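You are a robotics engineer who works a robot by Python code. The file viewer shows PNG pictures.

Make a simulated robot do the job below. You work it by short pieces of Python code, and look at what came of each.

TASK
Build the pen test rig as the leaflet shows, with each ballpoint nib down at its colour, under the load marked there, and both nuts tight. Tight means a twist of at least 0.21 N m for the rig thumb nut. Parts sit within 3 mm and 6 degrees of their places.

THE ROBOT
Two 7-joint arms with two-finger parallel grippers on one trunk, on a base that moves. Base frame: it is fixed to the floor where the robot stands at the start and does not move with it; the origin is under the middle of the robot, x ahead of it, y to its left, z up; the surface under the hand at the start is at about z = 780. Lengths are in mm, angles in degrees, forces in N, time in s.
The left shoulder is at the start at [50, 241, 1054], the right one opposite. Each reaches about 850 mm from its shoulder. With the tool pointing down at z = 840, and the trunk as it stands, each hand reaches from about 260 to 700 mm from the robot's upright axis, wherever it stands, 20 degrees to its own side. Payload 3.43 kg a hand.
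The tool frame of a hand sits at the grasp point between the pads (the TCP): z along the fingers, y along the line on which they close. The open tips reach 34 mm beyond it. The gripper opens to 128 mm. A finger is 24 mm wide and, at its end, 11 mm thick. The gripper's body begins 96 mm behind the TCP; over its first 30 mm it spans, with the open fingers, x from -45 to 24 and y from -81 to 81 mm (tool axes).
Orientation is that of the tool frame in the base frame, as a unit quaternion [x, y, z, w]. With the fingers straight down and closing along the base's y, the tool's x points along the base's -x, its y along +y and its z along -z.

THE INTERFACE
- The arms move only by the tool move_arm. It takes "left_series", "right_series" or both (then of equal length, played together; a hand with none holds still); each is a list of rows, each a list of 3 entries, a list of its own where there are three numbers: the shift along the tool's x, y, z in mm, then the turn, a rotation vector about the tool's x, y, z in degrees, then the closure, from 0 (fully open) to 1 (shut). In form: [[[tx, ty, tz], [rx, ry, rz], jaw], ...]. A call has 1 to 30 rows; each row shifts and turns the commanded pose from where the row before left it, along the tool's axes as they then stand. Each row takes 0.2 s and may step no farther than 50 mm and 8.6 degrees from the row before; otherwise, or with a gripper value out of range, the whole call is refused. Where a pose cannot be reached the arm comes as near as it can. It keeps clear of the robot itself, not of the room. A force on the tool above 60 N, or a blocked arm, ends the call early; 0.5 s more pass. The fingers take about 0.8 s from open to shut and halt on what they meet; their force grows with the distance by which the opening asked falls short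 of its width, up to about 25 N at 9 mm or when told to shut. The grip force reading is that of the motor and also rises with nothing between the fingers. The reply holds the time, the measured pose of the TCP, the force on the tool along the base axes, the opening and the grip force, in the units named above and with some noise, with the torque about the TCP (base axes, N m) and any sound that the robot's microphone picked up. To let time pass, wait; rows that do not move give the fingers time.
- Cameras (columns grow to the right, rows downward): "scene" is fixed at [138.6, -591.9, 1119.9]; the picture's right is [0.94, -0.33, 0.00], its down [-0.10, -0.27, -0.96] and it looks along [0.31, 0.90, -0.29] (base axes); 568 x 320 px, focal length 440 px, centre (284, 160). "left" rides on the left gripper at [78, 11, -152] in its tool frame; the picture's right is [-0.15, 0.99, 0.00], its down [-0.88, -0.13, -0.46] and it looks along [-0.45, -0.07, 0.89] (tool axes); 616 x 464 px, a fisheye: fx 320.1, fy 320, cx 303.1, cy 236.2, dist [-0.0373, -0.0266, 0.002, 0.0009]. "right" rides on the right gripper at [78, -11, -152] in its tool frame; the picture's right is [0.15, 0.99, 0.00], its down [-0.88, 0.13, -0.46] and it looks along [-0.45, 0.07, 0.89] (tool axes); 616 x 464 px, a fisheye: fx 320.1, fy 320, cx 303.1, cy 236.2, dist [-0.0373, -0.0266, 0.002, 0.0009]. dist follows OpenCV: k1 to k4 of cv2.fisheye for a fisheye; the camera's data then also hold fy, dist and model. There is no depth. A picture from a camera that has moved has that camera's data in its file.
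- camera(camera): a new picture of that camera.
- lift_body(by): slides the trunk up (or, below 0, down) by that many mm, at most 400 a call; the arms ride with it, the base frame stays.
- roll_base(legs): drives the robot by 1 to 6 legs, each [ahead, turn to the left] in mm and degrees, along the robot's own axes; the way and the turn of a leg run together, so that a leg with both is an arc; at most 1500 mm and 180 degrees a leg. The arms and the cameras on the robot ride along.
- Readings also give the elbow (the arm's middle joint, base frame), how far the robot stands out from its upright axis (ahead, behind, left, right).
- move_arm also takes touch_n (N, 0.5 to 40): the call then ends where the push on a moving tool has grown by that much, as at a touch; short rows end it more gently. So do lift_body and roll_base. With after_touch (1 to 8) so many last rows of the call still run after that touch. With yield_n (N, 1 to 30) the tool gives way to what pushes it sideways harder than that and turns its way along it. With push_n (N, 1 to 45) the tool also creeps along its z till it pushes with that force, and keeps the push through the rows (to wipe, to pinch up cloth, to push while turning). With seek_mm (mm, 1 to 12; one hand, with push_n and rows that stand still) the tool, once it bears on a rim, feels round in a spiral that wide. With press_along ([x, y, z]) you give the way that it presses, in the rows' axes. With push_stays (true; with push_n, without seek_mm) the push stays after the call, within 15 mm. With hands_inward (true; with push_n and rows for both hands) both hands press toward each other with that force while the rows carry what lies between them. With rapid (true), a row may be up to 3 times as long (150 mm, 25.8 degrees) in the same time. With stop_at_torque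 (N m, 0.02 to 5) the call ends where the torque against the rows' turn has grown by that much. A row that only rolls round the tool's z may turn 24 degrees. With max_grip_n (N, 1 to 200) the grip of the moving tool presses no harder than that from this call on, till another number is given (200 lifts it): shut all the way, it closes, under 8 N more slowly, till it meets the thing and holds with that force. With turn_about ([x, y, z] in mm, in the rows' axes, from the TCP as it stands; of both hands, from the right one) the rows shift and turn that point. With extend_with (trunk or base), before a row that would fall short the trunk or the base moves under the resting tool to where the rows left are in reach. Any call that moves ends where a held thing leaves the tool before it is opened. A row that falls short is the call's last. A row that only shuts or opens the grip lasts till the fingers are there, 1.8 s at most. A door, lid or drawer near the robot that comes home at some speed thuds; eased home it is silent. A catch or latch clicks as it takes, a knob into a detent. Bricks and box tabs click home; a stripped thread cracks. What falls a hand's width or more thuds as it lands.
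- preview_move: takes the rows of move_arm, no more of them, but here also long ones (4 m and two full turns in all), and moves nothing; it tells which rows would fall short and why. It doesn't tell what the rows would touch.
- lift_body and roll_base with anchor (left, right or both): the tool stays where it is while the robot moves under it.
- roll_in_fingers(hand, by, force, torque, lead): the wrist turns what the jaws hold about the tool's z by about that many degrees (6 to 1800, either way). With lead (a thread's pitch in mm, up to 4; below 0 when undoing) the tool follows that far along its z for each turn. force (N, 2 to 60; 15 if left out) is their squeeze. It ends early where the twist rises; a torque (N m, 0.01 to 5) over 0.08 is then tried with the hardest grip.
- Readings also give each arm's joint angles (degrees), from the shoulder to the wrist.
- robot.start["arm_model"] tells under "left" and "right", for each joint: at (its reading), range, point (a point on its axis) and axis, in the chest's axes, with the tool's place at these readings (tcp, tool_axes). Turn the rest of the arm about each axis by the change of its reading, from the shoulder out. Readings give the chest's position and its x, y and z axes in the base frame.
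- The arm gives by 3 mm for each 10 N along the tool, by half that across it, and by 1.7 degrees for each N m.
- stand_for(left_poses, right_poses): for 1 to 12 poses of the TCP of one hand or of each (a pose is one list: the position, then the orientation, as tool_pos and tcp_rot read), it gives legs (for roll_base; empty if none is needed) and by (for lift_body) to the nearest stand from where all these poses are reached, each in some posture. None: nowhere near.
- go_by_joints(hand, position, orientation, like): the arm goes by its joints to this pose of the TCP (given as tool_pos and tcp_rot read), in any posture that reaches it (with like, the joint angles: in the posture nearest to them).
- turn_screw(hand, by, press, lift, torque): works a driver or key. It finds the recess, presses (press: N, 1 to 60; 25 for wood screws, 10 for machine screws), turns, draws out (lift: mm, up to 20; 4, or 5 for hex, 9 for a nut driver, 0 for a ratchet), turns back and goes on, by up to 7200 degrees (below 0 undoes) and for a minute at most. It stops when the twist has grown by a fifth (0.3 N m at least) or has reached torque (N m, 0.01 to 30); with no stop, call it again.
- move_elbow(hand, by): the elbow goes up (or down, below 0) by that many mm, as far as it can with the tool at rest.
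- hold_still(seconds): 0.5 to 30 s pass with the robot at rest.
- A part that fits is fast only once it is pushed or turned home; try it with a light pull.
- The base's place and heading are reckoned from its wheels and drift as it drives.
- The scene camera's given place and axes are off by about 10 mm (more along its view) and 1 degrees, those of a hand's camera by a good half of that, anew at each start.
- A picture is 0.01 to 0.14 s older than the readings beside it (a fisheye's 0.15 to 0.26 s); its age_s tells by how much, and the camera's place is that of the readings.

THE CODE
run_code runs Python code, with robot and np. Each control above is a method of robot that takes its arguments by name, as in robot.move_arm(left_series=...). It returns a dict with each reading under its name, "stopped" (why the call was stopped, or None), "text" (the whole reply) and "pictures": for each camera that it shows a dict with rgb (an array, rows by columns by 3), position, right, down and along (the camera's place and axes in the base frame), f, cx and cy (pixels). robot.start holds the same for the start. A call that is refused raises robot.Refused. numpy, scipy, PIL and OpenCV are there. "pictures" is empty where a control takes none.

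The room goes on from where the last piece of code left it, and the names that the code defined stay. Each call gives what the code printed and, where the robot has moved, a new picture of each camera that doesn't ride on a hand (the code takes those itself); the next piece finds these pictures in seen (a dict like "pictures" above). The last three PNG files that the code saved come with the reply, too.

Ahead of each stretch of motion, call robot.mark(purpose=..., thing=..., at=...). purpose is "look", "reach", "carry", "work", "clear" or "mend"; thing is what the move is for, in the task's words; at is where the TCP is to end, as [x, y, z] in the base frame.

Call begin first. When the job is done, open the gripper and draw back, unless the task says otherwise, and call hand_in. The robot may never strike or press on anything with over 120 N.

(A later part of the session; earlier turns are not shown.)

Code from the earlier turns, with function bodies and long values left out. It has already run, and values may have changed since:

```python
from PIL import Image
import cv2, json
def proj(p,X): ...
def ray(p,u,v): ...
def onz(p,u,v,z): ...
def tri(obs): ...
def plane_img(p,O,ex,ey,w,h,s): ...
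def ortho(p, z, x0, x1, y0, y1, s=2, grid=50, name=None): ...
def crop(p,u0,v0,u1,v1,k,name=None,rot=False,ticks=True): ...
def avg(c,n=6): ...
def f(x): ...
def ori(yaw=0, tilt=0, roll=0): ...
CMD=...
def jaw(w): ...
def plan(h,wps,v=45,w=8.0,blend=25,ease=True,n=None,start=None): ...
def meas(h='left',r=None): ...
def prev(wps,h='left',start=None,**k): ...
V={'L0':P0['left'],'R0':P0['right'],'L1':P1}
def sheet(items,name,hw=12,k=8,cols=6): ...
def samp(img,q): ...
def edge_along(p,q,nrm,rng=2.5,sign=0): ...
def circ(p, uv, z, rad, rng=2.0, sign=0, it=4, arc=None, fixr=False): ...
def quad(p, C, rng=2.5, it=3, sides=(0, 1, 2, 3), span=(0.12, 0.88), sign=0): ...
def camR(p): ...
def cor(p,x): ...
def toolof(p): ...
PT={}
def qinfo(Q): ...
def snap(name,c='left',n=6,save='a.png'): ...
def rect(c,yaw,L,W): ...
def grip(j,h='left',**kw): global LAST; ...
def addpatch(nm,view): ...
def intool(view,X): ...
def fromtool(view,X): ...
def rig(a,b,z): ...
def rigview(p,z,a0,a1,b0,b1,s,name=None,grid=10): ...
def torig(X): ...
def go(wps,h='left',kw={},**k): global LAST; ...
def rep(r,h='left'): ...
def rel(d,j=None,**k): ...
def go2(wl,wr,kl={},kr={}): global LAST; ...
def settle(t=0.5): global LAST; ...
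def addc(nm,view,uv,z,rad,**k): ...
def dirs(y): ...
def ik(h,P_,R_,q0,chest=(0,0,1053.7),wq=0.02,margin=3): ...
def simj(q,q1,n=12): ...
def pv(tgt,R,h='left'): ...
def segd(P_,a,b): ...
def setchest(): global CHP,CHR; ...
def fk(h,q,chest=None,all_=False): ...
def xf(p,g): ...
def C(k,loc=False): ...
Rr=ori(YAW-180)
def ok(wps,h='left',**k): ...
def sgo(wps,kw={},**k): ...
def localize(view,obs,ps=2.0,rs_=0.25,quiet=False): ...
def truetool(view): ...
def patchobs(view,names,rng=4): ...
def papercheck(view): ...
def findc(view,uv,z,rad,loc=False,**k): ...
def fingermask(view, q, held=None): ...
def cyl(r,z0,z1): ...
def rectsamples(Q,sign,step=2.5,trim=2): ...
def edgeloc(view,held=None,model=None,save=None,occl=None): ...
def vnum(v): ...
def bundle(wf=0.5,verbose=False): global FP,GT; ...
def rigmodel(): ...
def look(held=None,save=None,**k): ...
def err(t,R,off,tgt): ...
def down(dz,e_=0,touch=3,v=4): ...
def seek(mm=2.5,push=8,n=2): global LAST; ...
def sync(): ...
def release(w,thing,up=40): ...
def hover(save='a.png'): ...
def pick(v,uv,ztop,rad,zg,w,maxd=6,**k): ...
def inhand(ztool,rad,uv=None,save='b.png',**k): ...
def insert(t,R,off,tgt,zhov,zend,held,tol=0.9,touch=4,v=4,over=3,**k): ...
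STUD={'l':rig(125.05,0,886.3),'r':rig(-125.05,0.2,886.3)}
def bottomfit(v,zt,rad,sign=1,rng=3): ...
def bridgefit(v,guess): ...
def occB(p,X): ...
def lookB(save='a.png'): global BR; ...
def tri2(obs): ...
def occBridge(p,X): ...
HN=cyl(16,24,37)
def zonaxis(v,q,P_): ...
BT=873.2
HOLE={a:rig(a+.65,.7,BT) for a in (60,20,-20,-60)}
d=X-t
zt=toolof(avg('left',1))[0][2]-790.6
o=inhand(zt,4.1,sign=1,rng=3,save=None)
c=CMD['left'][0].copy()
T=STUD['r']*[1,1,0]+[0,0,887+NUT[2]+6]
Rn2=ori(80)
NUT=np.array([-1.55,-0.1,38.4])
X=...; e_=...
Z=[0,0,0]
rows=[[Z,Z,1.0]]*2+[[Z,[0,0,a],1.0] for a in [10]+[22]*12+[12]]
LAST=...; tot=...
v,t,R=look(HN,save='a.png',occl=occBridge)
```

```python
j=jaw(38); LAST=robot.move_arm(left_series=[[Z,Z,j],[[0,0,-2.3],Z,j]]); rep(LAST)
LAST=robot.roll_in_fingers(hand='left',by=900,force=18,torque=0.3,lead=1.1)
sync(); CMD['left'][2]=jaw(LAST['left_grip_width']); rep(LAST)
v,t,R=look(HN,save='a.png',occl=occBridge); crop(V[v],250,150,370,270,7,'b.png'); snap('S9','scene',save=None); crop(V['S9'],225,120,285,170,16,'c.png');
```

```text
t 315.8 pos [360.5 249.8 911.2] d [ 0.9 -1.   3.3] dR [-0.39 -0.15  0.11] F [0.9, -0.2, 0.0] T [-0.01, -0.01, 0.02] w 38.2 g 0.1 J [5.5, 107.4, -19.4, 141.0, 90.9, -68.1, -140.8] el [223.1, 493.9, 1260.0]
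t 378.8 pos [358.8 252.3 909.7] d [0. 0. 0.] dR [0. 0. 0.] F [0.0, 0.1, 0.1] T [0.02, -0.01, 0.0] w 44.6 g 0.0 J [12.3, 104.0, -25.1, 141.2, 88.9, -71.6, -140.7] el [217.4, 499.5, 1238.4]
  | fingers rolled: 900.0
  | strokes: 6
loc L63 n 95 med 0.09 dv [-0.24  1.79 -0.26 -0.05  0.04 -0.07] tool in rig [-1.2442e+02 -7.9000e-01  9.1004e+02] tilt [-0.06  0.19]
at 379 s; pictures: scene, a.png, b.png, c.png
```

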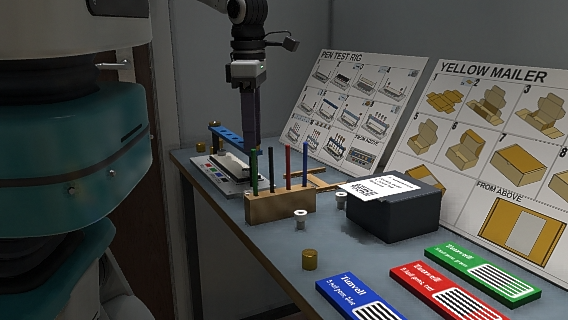

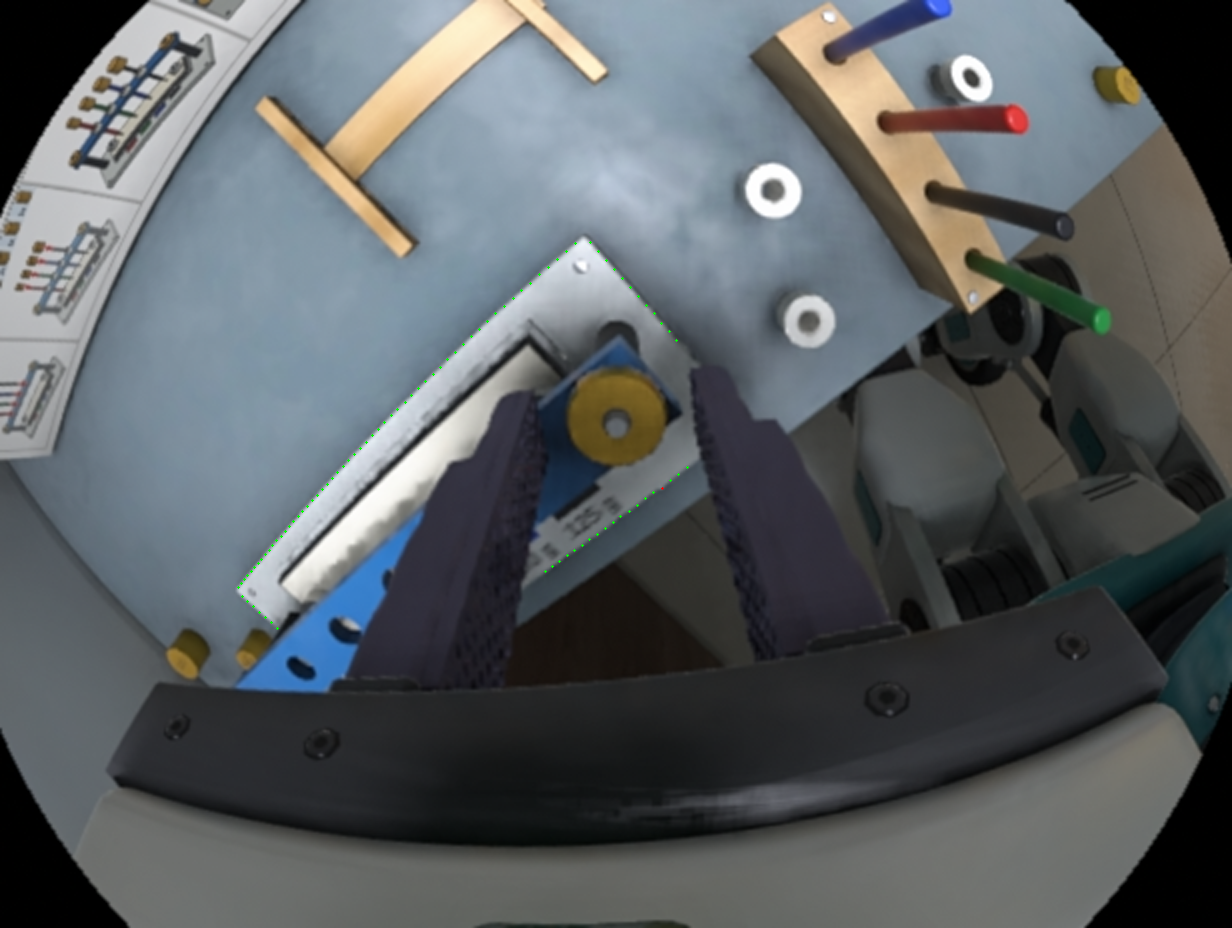

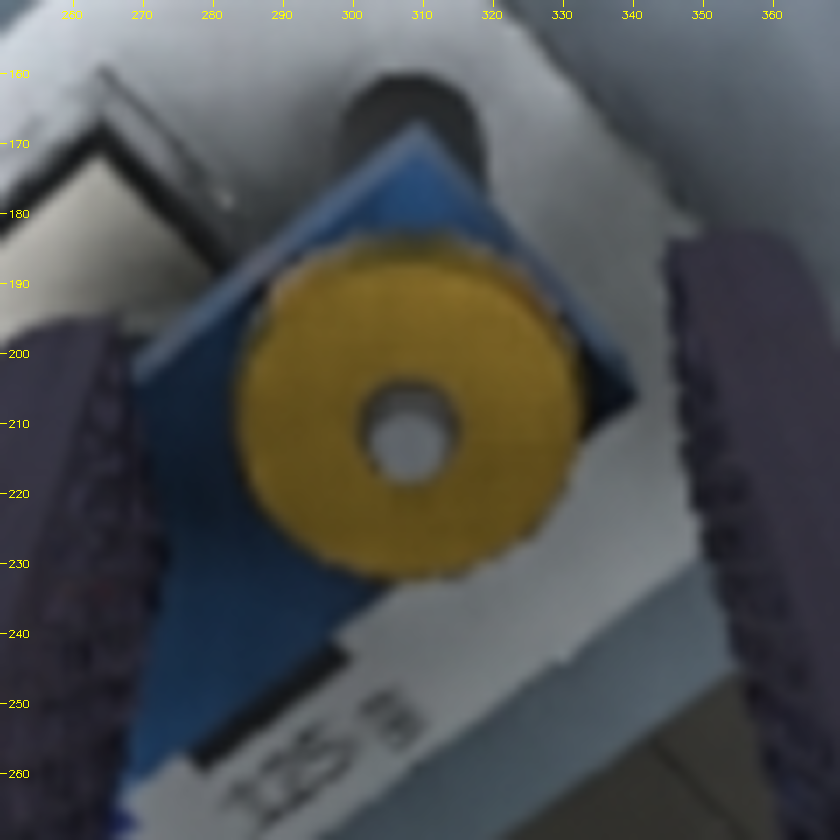

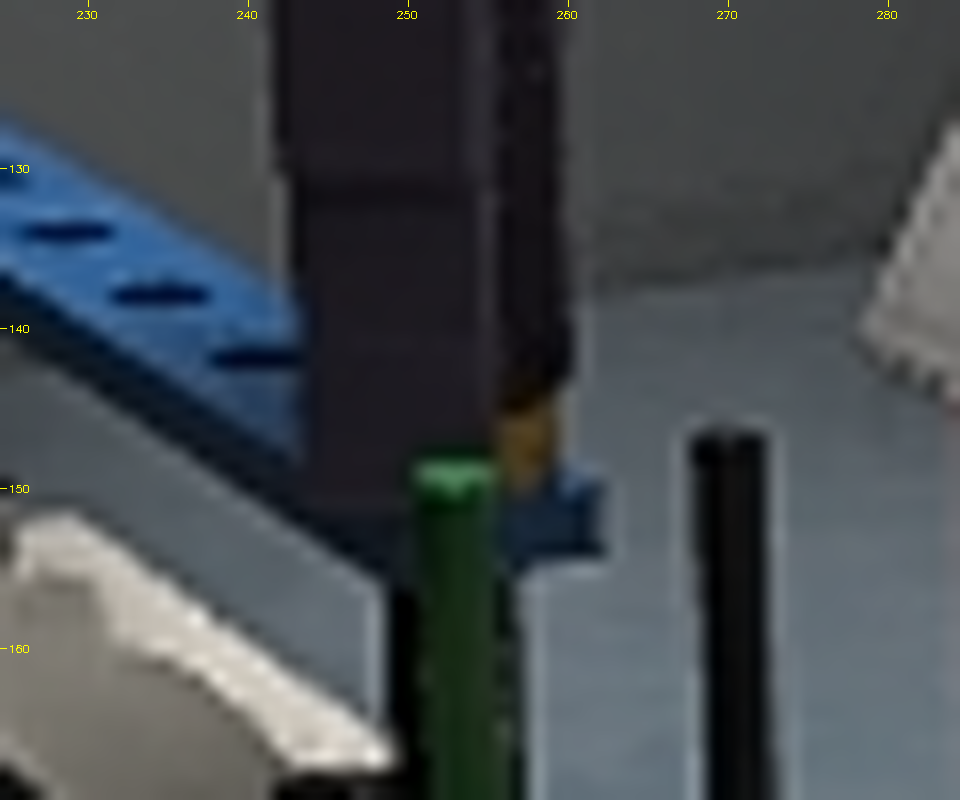

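```python
import inspect
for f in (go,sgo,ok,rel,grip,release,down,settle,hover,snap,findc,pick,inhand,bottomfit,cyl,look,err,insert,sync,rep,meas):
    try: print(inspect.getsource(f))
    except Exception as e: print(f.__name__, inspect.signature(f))
print(CMD['left'][0], LAST.keys())
v=snap('v64','left',True)
print(v)
```

```text
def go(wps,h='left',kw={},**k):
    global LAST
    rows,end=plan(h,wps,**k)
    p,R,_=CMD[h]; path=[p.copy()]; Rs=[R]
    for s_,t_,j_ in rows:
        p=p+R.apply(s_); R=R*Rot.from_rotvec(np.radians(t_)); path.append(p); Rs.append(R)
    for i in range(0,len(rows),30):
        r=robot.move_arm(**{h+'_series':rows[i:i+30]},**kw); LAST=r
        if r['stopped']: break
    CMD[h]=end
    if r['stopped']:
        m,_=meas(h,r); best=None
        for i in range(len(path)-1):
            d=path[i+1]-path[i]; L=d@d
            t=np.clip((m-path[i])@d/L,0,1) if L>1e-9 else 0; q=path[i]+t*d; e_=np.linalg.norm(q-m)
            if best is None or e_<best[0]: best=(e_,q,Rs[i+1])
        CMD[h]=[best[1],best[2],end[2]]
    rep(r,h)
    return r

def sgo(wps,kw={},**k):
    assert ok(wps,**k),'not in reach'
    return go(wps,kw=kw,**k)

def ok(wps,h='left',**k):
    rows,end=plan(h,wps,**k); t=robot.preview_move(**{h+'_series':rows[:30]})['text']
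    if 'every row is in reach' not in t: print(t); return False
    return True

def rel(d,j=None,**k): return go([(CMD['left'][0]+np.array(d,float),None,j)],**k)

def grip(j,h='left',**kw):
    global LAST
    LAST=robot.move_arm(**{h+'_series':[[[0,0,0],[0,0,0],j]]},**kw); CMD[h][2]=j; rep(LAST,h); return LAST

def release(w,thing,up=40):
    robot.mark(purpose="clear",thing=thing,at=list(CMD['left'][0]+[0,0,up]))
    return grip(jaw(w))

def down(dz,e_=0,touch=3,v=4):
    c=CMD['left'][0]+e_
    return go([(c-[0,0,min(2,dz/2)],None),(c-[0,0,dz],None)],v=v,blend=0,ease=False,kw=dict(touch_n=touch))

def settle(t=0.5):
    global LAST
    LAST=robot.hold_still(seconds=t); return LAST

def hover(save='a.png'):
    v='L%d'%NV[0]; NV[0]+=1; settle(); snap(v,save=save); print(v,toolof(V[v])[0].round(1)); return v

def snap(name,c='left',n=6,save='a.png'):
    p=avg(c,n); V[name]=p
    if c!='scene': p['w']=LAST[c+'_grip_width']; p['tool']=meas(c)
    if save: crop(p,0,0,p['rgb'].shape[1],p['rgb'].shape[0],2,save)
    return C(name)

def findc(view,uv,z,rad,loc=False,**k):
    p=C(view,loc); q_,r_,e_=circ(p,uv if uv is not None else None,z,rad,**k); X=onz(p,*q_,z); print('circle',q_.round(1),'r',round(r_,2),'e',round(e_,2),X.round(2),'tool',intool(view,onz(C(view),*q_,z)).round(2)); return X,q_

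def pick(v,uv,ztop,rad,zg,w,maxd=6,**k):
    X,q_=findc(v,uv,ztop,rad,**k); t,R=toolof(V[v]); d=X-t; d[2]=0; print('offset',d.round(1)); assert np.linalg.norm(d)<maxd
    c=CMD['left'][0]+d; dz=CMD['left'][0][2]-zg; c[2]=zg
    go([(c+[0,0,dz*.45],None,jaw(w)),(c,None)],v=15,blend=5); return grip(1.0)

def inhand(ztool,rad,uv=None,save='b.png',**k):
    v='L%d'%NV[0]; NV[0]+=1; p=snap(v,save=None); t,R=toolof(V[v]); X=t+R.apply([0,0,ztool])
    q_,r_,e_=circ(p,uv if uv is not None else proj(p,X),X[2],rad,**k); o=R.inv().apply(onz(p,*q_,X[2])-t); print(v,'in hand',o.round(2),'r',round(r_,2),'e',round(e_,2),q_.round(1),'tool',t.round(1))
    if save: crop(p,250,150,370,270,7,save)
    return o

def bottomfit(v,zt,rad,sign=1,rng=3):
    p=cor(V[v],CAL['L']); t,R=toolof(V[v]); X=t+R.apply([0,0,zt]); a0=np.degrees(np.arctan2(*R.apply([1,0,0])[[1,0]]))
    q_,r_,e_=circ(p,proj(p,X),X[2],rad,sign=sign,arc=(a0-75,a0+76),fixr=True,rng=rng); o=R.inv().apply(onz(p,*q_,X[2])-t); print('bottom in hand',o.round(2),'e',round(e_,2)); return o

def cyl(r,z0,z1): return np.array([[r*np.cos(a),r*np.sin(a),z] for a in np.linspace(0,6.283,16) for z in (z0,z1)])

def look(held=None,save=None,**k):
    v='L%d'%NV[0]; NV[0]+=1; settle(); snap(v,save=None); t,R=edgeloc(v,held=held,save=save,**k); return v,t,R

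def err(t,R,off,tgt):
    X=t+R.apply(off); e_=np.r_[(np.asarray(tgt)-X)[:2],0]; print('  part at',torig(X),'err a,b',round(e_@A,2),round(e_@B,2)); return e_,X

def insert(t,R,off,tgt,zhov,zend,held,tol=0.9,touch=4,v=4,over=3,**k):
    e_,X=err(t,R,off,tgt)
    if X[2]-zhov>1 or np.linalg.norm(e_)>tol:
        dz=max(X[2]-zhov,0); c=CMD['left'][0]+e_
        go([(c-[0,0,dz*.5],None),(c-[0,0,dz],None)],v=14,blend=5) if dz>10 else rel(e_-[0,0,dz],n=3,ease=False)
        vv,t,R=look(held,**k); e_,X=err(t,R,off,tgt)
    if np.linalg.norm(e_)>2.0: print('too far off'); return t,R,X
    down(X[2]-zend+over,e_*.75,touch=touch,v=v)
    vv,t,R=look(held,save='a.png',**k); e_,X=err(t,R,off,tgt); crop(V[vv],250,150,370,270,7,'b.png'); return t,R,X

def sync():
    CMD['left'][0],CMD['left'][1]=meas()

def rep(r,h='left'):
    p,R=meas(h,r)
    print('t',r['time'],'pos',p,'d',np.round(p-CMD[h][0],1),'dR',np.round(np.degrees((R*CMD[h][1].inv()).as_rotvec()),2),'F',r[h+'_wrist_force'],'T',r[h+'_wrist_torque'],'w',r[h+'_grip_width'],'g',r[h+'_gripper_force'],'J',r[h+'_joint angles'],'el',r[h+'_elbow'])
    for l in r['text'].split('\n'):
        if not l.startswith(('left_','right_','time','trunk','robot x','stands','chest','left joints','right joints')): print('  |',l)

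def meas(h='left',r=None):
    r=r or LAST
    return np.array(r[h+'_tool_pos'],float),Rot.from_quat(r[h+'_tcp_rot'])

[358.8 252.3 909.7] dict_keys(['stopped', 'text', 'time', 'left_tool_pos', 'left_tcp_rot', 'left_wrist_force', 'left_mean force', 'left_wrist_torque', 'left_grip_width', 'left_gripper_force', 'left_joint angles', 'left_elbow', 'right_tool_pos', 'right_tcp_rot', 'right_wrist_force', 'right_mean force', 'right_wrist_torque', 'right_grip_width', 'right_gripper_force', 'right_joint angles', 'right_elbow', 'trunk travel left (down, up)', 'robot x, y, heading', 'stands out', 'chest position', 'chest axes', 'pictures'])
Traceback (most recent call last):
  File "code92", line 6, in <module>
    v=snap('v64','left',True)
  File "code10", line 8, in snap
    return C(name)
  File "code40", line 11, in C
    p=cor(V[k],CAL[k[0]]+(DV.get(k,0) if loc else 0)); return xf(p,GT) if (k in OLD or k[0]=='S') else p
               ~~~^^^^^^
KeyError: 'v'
at 379 s; pictures: a.png
```

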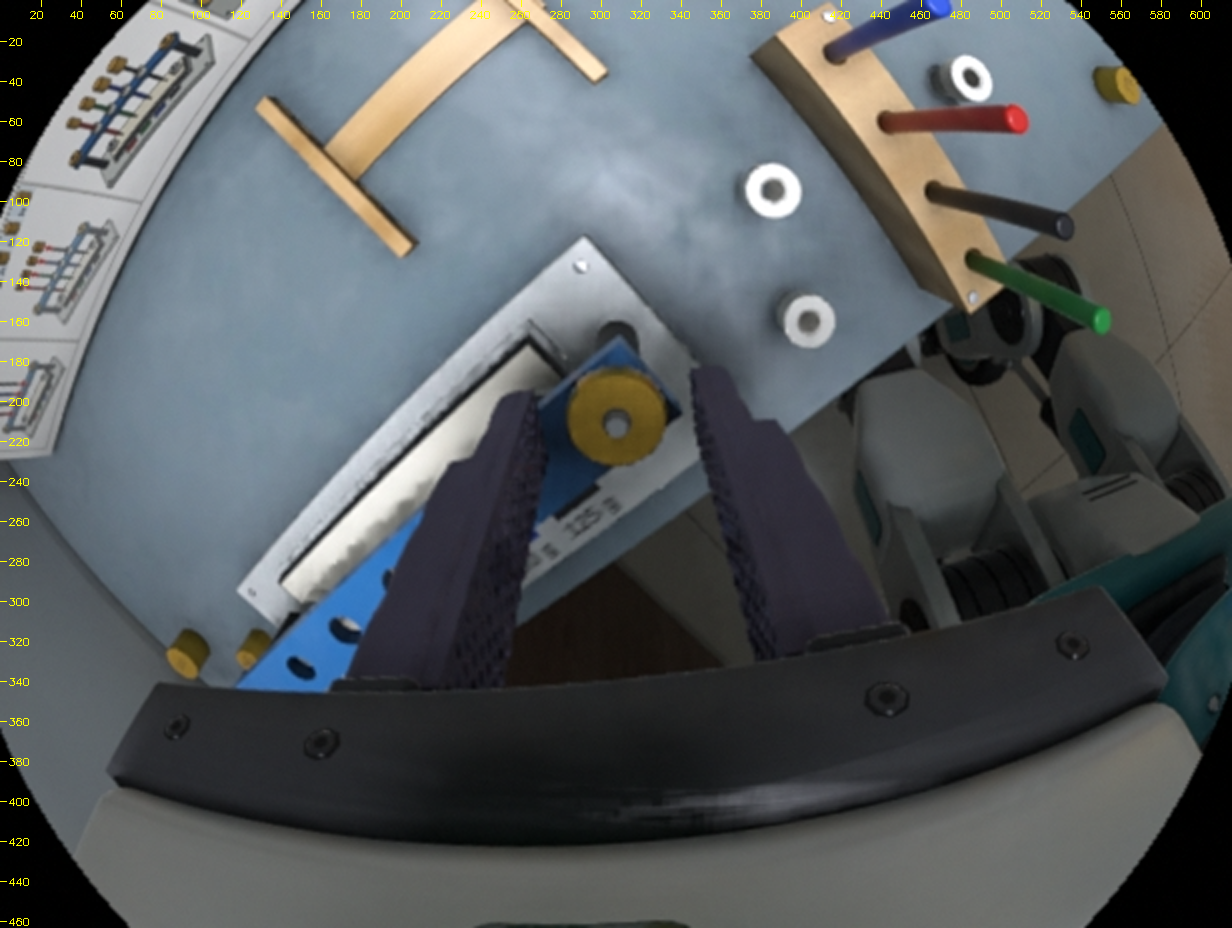

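```python
robot.mark(purpose="work",thing="rig thumb nut (right)",at=[358.8,252.3,909.0])
LAST=robot.roll_in_fingers(hand='left',by=700,force=22,torque=0.3,lead=0.6)
sync(); rep(LAST)
v=hover()
```

```text
t 425.0 pos [360.3 252.9 910.6] d [0. 0. 0.] dR [0. 0. 0.] F [-0.9, 0.0, -0.2] T [0.01, 0.02, 0.04] w 44.6 g 0.0 J [13.8, 101.6, -25.3, 140.6, 88.8, -74.7, 15.4] el [219.3, 505.8, 1227.1]
  | fingers rolled: 441.0
  | strokes: 5
  | stopped: the twist at the wrist rose to the torque asked for
L64 [360.2 253.6 909.8]
at 426 s; pictures: scene, a.png
```

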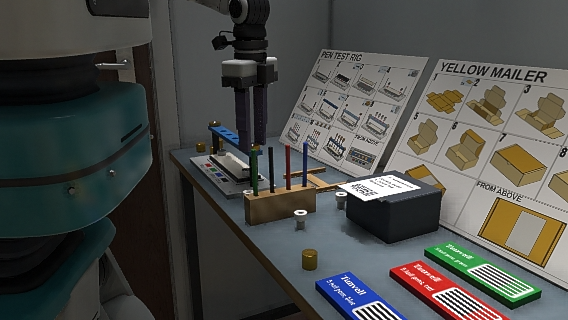

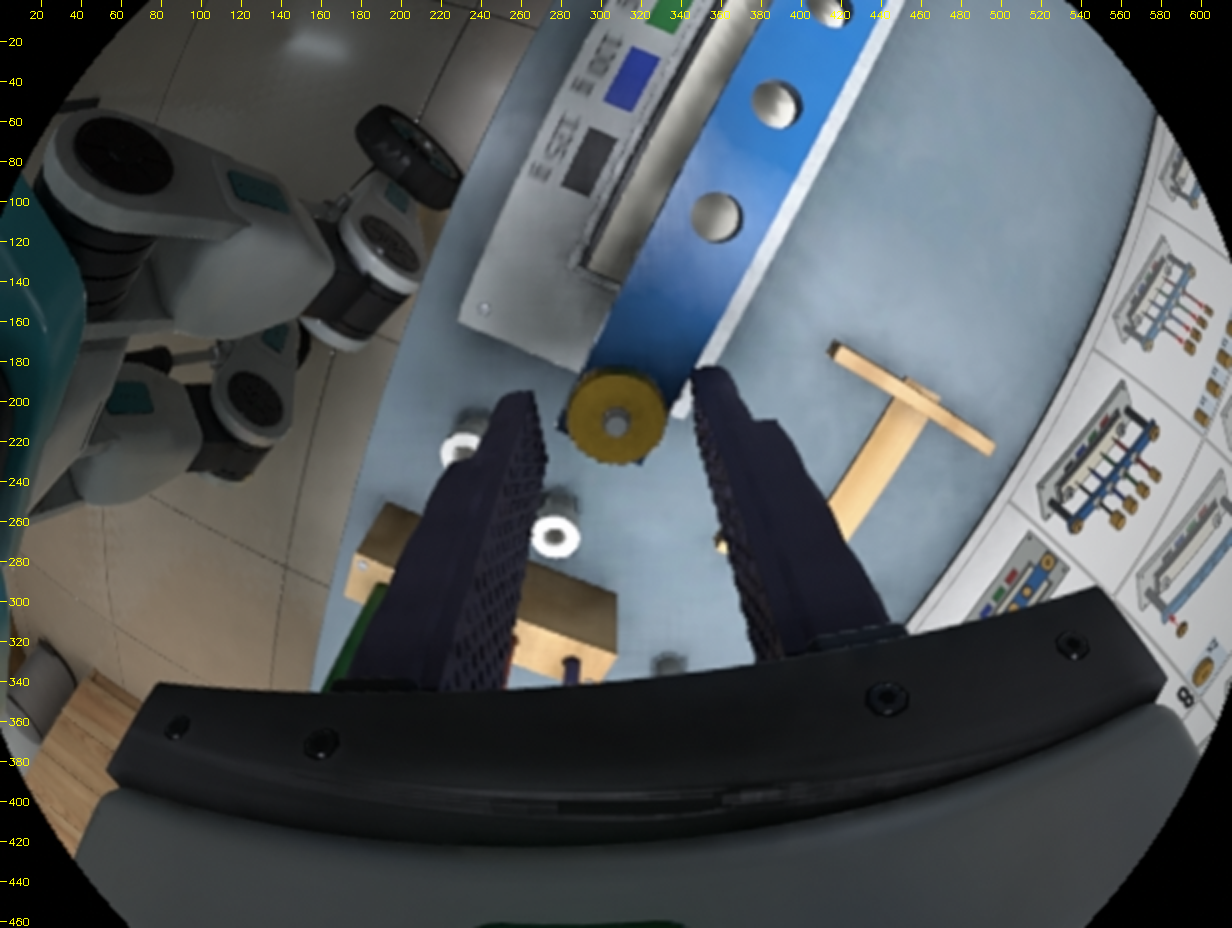

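```python
print(np.degrees(np.arctan2(*CMD['left'][1].apply([-1,0,0])[[1,0]])))
print(PT)
t,R=edgeloc('L64',held=None,save='b.png',occl=occBridge)
for a in (-60,-20):
    p=C('L64',True); X,q=findc('L64',proj(p,HOLE[a]),BT,7.5,loc=True,sign=-1); print(a,torig(X))
```

```text
-49.28685890202902
{'ring1': array([501.02896761, 524.53931957, 791.98532786]), 'nut1': array([405.97129966, 631.47616901, 790.22002314]), 'bh1': array([519.28094078, 395.05700297, 801.96259861]), 'bh6': array([551.22129145, 147.2785445 , 801.10491049]), 'w125': array([353.09362251, 623.29688541, 804.13072435]), 'sc1': array([268.67234699, 503.95795565, 792.64694   ]), 'stud1': array([326.50567809, 501.40349994, 886.42841745]), 'red': array([292.39623437, 431.5797055 , 792.69827165]), 'green': array([297.4415473 , 391.89661768, 792.63629397]), 'blue': array([302.50753705, 352.22118782, 792.66056432]), 'pin1': array([428.87987052, 576.70361302, 805.25145553]), 'pin2': array([446.63133996, 405.98595638, 805.39209921]), 'pc1': array([455.2178796 , 593.26987788, 790.00729373]), 'black': array([307.61673293, 312.50326477, 792.64224889]), 'sp1': array([455.6969769 , 344.27625092, 850.33977151]), 'sp2': array([505.58252924, 143.69039894, 848.99269318]), 'sc2': array([393.0429522 , 247.94365925, 792.74261195]), 'stud2': array([358.46465484, 253.18980254, 886.27957769]), 'nut2': array([422.23271196, 194.03474077, 790.57746435]), 'ph2': array([ 460.96904352, -104.00541409,  780.83001418]), 'ph1': array([438.83821514,  64.8967222 , 781.50735969]), 'w75': array([352.89391882, -67.6570144 , 802.51742552]), 'bu4': array([386.33562011,  54.37589337, 809.27375818]), 'bu3': array([488.96103824, 106.89839464, 809.1424541 ]), 'bu1': array([327.68347184, 180.31564393, 810.1853645 ]), 'bu2': array([381.14336783, 166.27234812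, 810.1040365 ]), 'lab1': array([448.08493296,  41.77282915, 854.9068059 ]), 'lab2': array([458.71012883, -34.31535091, 853.64232435]), 'pr2': array([494.74013461, -49.92959544, 852.038157  ]), 'pg': array([321.3472658 , 109.00626337, 913.60611557]), 'pk': array([352.99648313, 112.60837169, 913.15459748]), 'pr': array([384.89565334, 114.46513276, 913.91284564]), 'pb': array([420.71583949, 118.89986929, 913.17237718]), 'ring2': array([536.40128717, 108.83613315, 791.16959355]), 'w100': array([301.26501601, 602.71896625, 804.20589099]), 'w50': array([327.24777367, 556.6754153 , 804.26001049])}
loc L64 n 159 med 0.11 dv [-2.14  0.59 -0.76 -0.01  0.16  0.02] tool in rig [-1.2582e+02  7.4000e-01  9.1076e+02] tilt [ 0.56 -0.28]
circle [357.1 107.8] r 6.72 e 0.33 [349.71 318.25 873.2 ] tool [55.4  35.75 37.18]
-60 [-5.951e+01 -7.000e-02  8.732e+02]
circle [386.6  52.8] r 6.39 e 0.2 [345.2  356.52 873.2 ] tool [87.15 57.18 37.52]
-20 [-2.098e+01  2.700e-01  8.732e+02]
at 426 s; pictures: b.png
```

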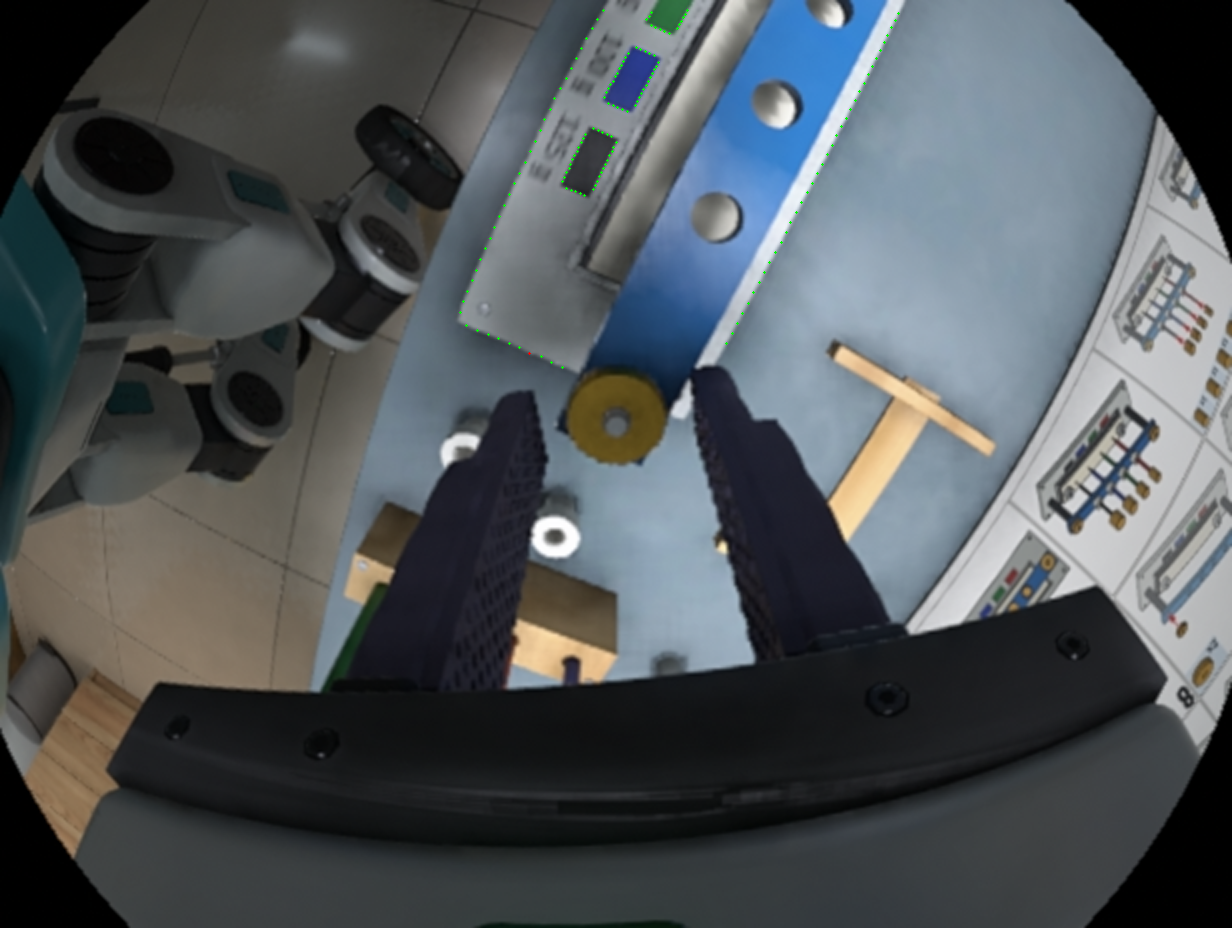

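```python
b=PT['bu2']; c=CMD['left'][0]
robot.mark(purpose="reach",thing="bushing",at=[b[0],b[1],835])
wps=[(c+[0,0,26],None,None),(np.r_[b[:2]+[-4,12],c[2]+24],ori(-72),jaw(42)),(np.r_[b[:2],862],Rr,jaw(42))]
sgo(wps,v=32,blend=20)
v=hover(); X,q=findc(v,proj(C(v),b),b[2],11,sign=-1,rng=5)
```

```text
t 427.6 pos [381.1 164.8 859.2] d [-0.  -1.5 -2.8] dR [ 0.16  0.01 -0.  ] F [-0.6, 0.2, 0.4] T [0.03, 0.01, -0.03] w 42.7 g 0.1 J [30.4, 64.8, -41.8, 134.2, 68.4, -98.9, -7.1] el [287.0, 447.0, 1055.4]
L65 [380.  166.8 859.9]
circle [310.1 198.5] r 10.83 e 0.31 [381.33 166.62 810.1 ] tool [-0.45  1.21 49.82]
at 428 s; pictures: scene, a.png
```

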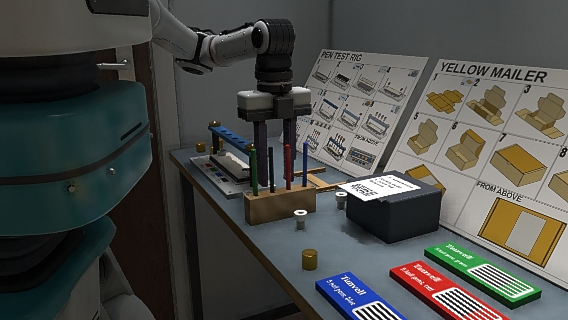

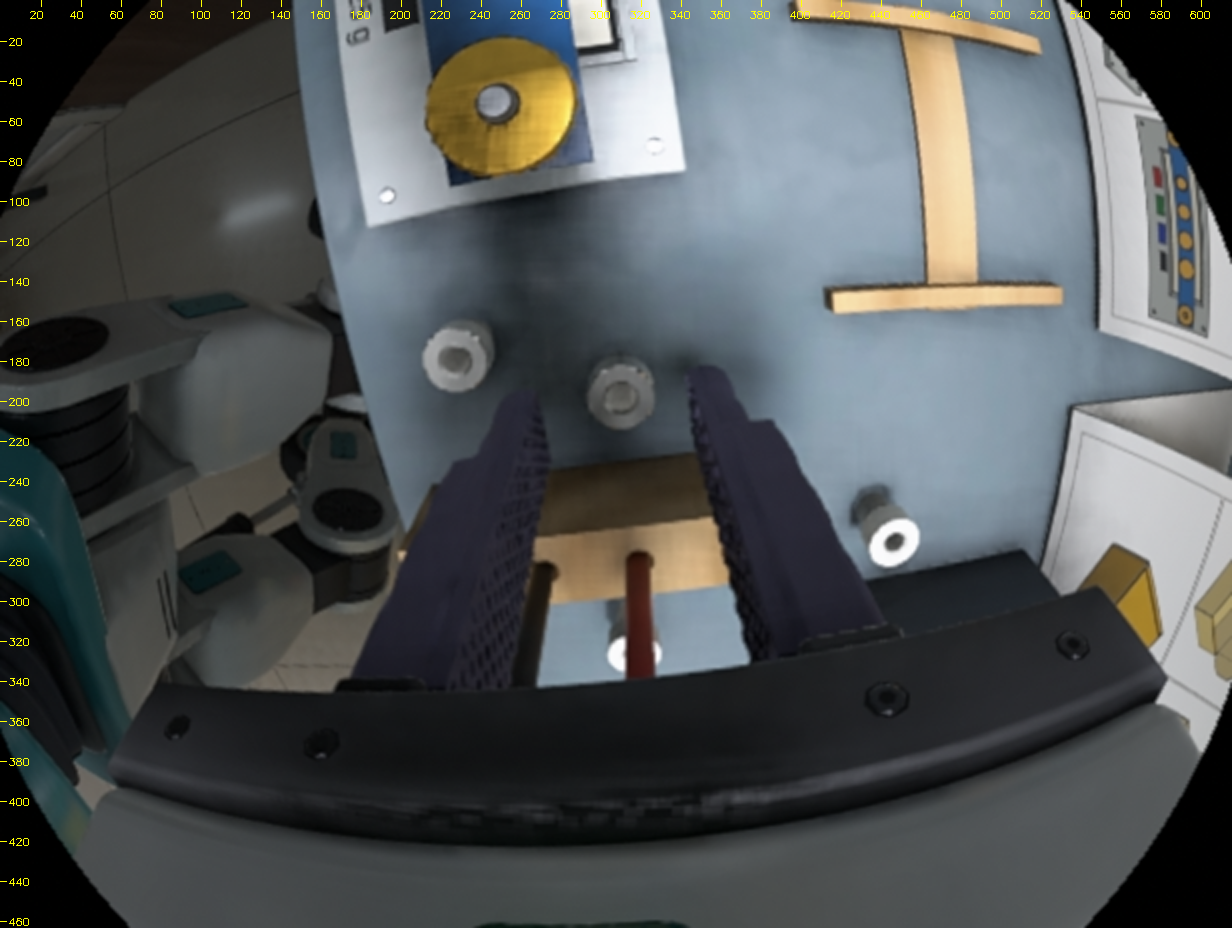

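```python
p=C('L65'); crop(V['L65'],405,230,475,300,12,'a.png'); crop(V['L65'],200,150,340,230,8,'b.png')
def drawc(view,circles,box,sc,fn,loc=False):
    p=C(view,loc); x0,y0,x1,y1=box
    im=cv2.resize(p['rgb'][y0:y1,x0:x1],None,fx=sc,fy=sc,interpolation=cv2.INTER_CUBIC).copy()
    for (c,r) in circles:
        a=np.linspace(0,6.283,48); X=np.array(c)+np.stack([r*np.cos(a),r*np.sin(a),0*a],1); q=proj(p,X)
        for u in q: cv2.circle(im,(int((u[0]-x0+.5)*sc),int((u[1]-y0+.5)*sc)),1,(255,0,0),-1)
    Image.fromarray(im).save(fn)
X3,q3=findc('L65',proj(p,PT['bu3']),809.8,11,sign=-1,rng=4)
drawc('L65',[(X3,10.9),(X3-[0,0,12],10.9),(X3-[0,0,29.3],7)],(405,230,475,300),12,'c.png')
```

```text
circle [447.  271.2] r 11.2 e 0.12 [489.25 106.92 809.8 ] tool [-73.71 100.44  50.13]
at 428 s; pictures: a.png, b.png, c.png
```

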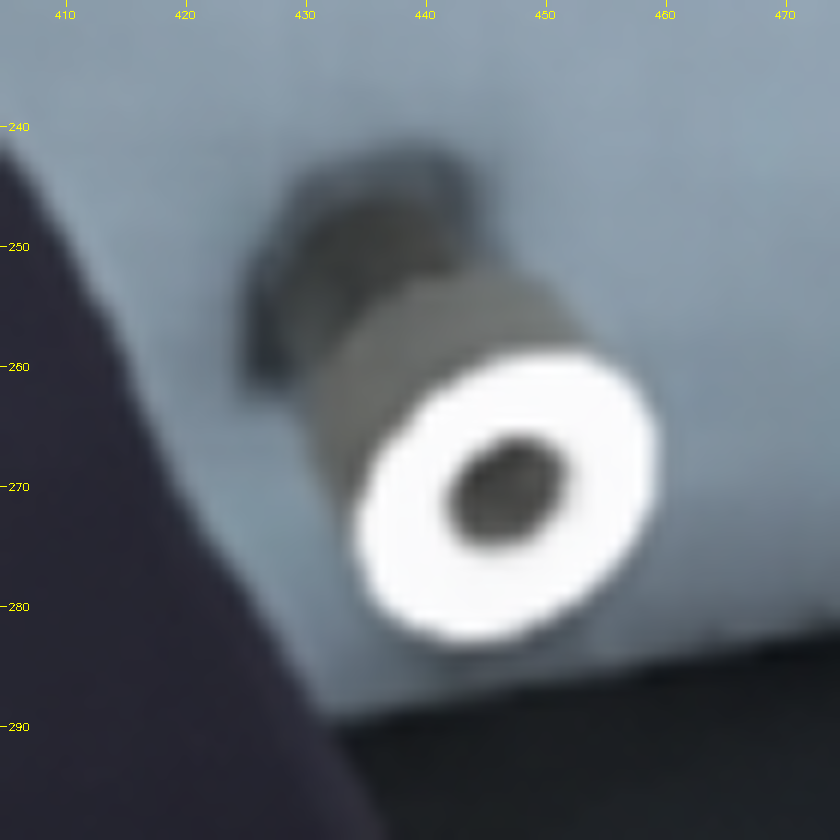

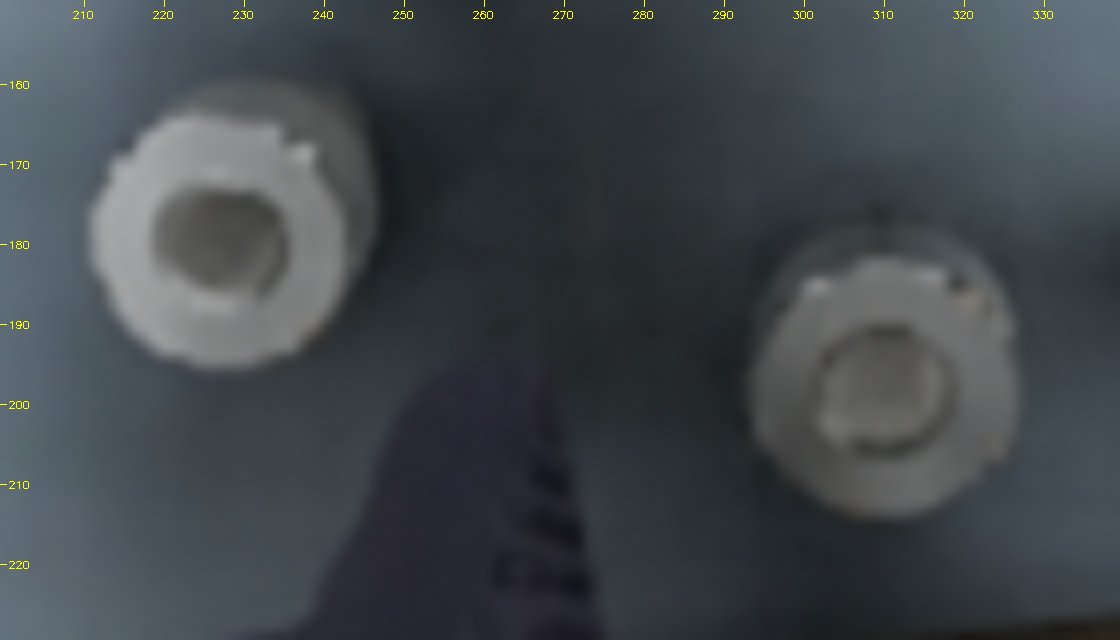

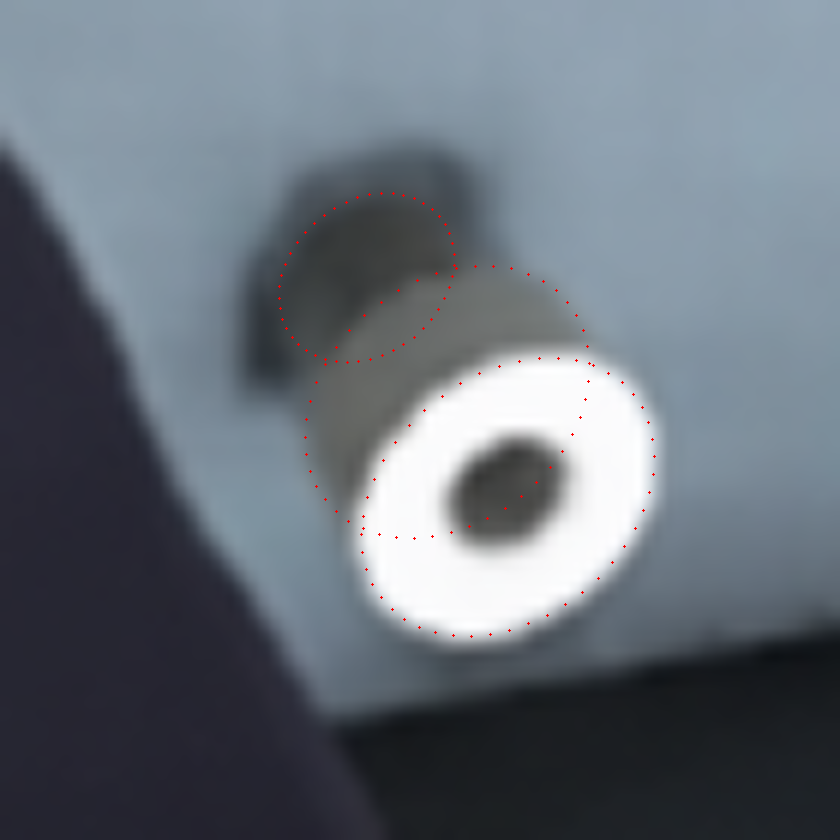

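```python
robot.mark(purpose="reach",thing="bushing",at=[381.3,166.6,835])
pick('L65',q,810.1,11,836.3,32,sign=-1,rng=3)
settle()
o=inhand(meas()[0][2]-810.3,10.9,sign=-1,rng=4)
```

```text
circle [310.1 198.4] r 10.85 e 0.32 [381.34 166.65 810.1 ] tool [-0.42  1.23 49.83]
offset [ 1.3 -0.2  0. ]
t 429.3 pos [380.8 164.8 835.7] d [-1.7 -1.3 -0.6] dR [-0.08 -0.09 -0.16] F [-0.1, -0.3, -0.2] T [-0.01, -0.01, -0.04] w 31.7 g 0.0 J [27.9, 64.2, -43.9, 132.5, 64.4, -95.8, -8.4] el [285.0, 448.7, 1051.5]
t 430.1 pos [380.7 164.8 835.7] d [-1.8 -1.3 -0.6] dR [-0.09  0.08 -0.16] F [-0.2, -0.5, 0.9] T [0.02, -0.02, 0.01] w 20.9 g 25.2 J [27.9, 64.2, -43.9, 132.5, 64.4, -95.8, -8.4] el [285.0, 448.7, 1051.5]
L66 in hand [-0.09 -0.44 25.4 ] r 10.58 e 0.3 [307.5 213. ] tool [382.  165.7 835.3]
at 431 s; pictures: scene, b.png
```

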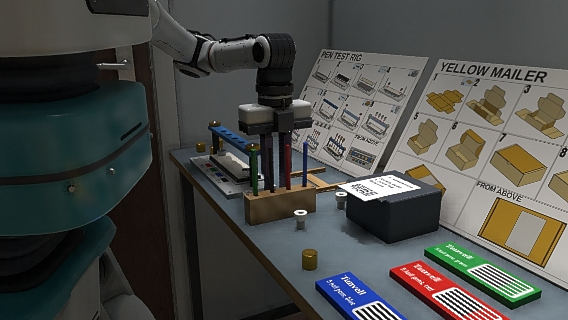

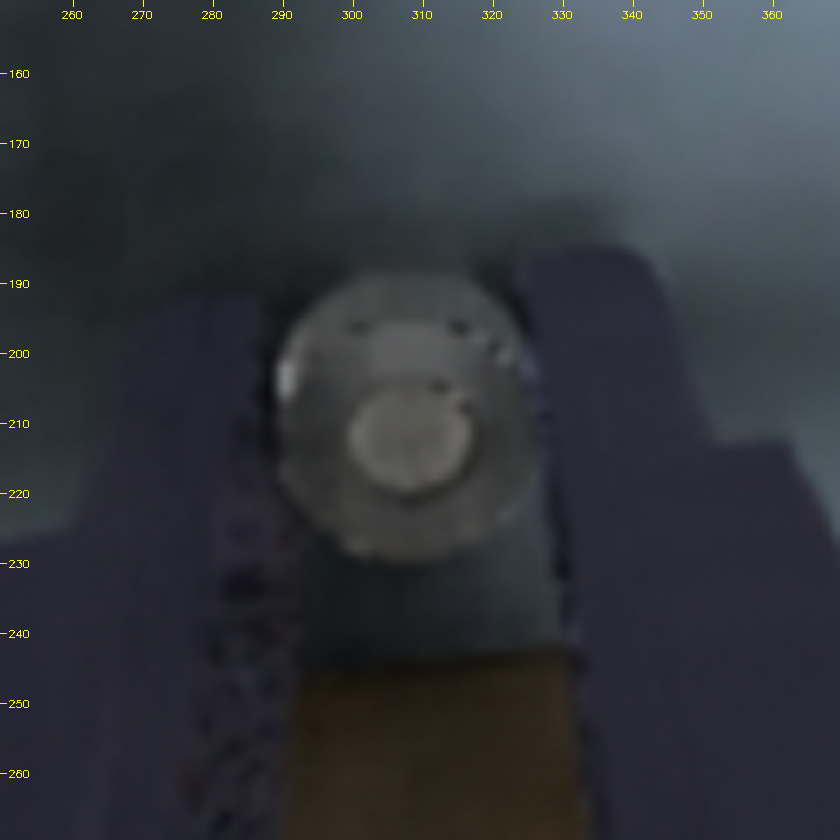

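```python
ZB=55.0
heldB=lambda zb: np.vstack([cyl(12,zb-30,zb-18),cyl(8,zb-18,zb)])
h=HOLE[60]; c=CMD['left'][0]
robot.mark(purpose="carry",thing="bushing",at=[h[0],h[1],BT+ZB-18])
wps=[(c+[0,0,45],None),(np.r_[c[:2]+[2,20],952],None),(rig(-80,8,957),None),(rig(40,1,950),None),(np.r_[h[:2],BT+ZB+8],None)]
sgo(wps,v=42,blend=30)
v,t,R=look(heldB(ZB),save='a.png',occl=occBridge)
o=inhand(ZB-30,10.9,sign=-1,rng=3)
for a in (60,20):
    try:
        p=C(v,True); X,q=findc(v,proj(p,HOLE[a]),BT,7.5,loc=True); print(a,torig(X))
    except Exception as e: print(e)
e_,X=err(t,R,np.r_[o[:2],ZB],h)
```

```text
t 433.2 pos [335.3 437.1 933.9] d [-0.1 -0.5 -2.3] dR [-0.24 -0.1  -0.16] F [1.0, -0.6, -0.6] T [-0.03, -0.03, 0.0] w 20.9 g 25.0 J [47.2, 131.4, -70.0, 127.0, 104.5, -63.0, -67.9] el [68.5, 488.8, 1300.4]
loc L67 n 88 med 0.16 dv [-2.17  0.72 -0.32  0.03 -0.08  0.01] tool in rig [ 60.46  -1.65 934.4 ] tilt [0.19 0.05]
L68 in hand [-0.67 -0.26 25.  ] r 10.62 e 0.43 [308.  214.1] tool [335.5 437.4 933.8]
circle [311.4 193.2] r 8.59 e 0.3 [335.34 436.56 873.2 ] tool [-0.8   2.16 60.63]
60 [5.967e+01 5.500e-01 8.732e+02]
circle [319.2 243. ] r 7.65 e 0.25 [340.56 398.13 873.2 ] tool [-39.49   2.58  60.53]
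20 [ 20.88   0.89 873.2 ]
  part at [ 59.98  -1.86 879.39] err a,b 0.67 2.56
at 434 s; pictures: scene, a.png, b.png
```

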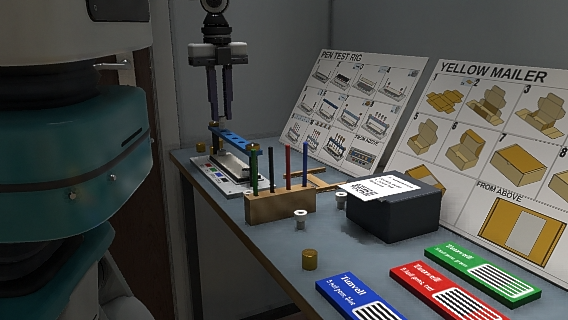

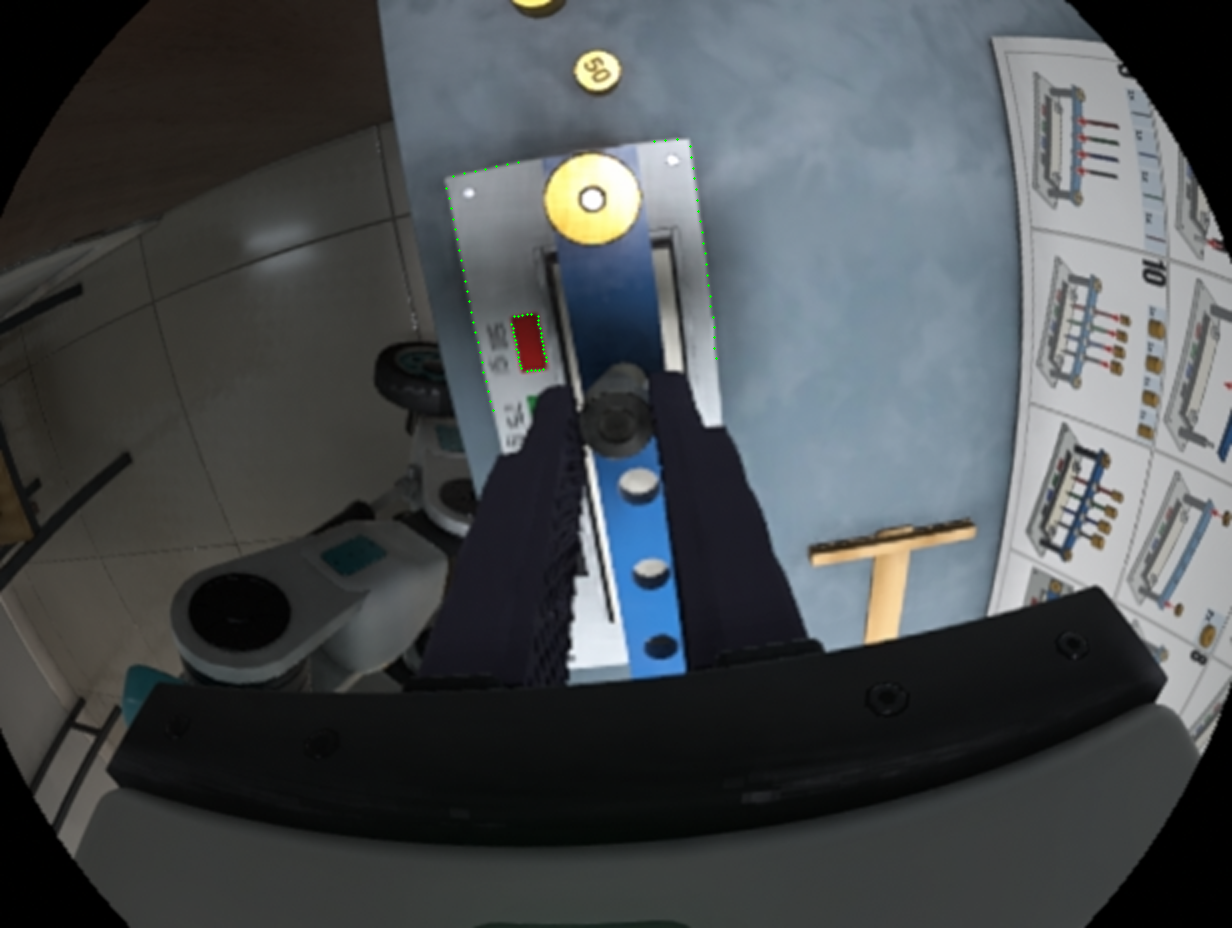

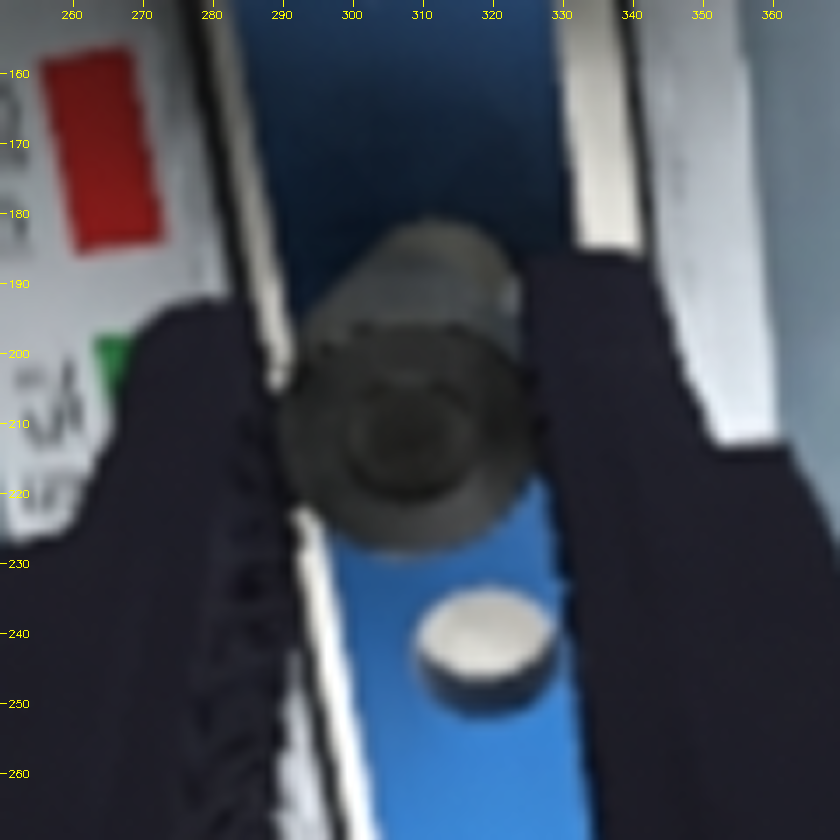

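```python
off=np.array([0.1,-0.35,ZB])
t,R,X=insert(t,R,off,h,BT+4,BT-18,heldB(ZB),tol=0.6,touch=4,v=5,over=2.5,occl=occBridge)
```

```text
part at [ 60.75  -1.95 879.4 ] err a,b -0.1 2.65
t 434.3 pos [335.9 436.7 932.6] d [-2.1 -1.1 -1.4] dR [-0.09  0.08 -0.16] F [0.0, -0.3, 0.5] T [0.02, 0.01, 0.05] w 20.9 g 24.9 J [46.9, 130.9, -69.7, 126.7, 104.3, -63.0, -67.6] el [73.2, 490.4, 1300.3]
loc L69 n 87 med 0.18 dv [-2.46  2.    0.01  0.03 -0.08  0.  ] tool in rig [ 60.98   0.95 933.72] tilt [0.17 0.03]
  part at [6.1240e+01 6.2000e-01 8.7872e+02] err a,b -0.59 0.08
t 436.0 pos [337.5 437.1 927.1] d [-0.6 -0.3  0. ] dR [-0.08 -0.09 -0.16] F [-0.4, -0.3, 0.7] T [-0.01, -0.02, -0.01] w 20.9 g 24.8 J [46.6, 130.1, -70.5, 126.5, 103.4, -62.1, -67.2] el [74.7, 494.2, 1297.1]
  | stopped in row 3 (left hand): the force on the tool changed by as much as was asked; the commanded pose now lies on the row's line, as far along as the tool got
loc L70 n 87 med 0.15 dv [-0.69  0.74 -0.83  0.02 -0.05  0.03] tool in rig [ 60.08   1.96 926.92] tilt [ 0.16 -0.04]
  part at [ 60.34   1.58 871.92] err a,b 0.31 -0.88
at 437 s; pictures: scene, a.png, b.png
```

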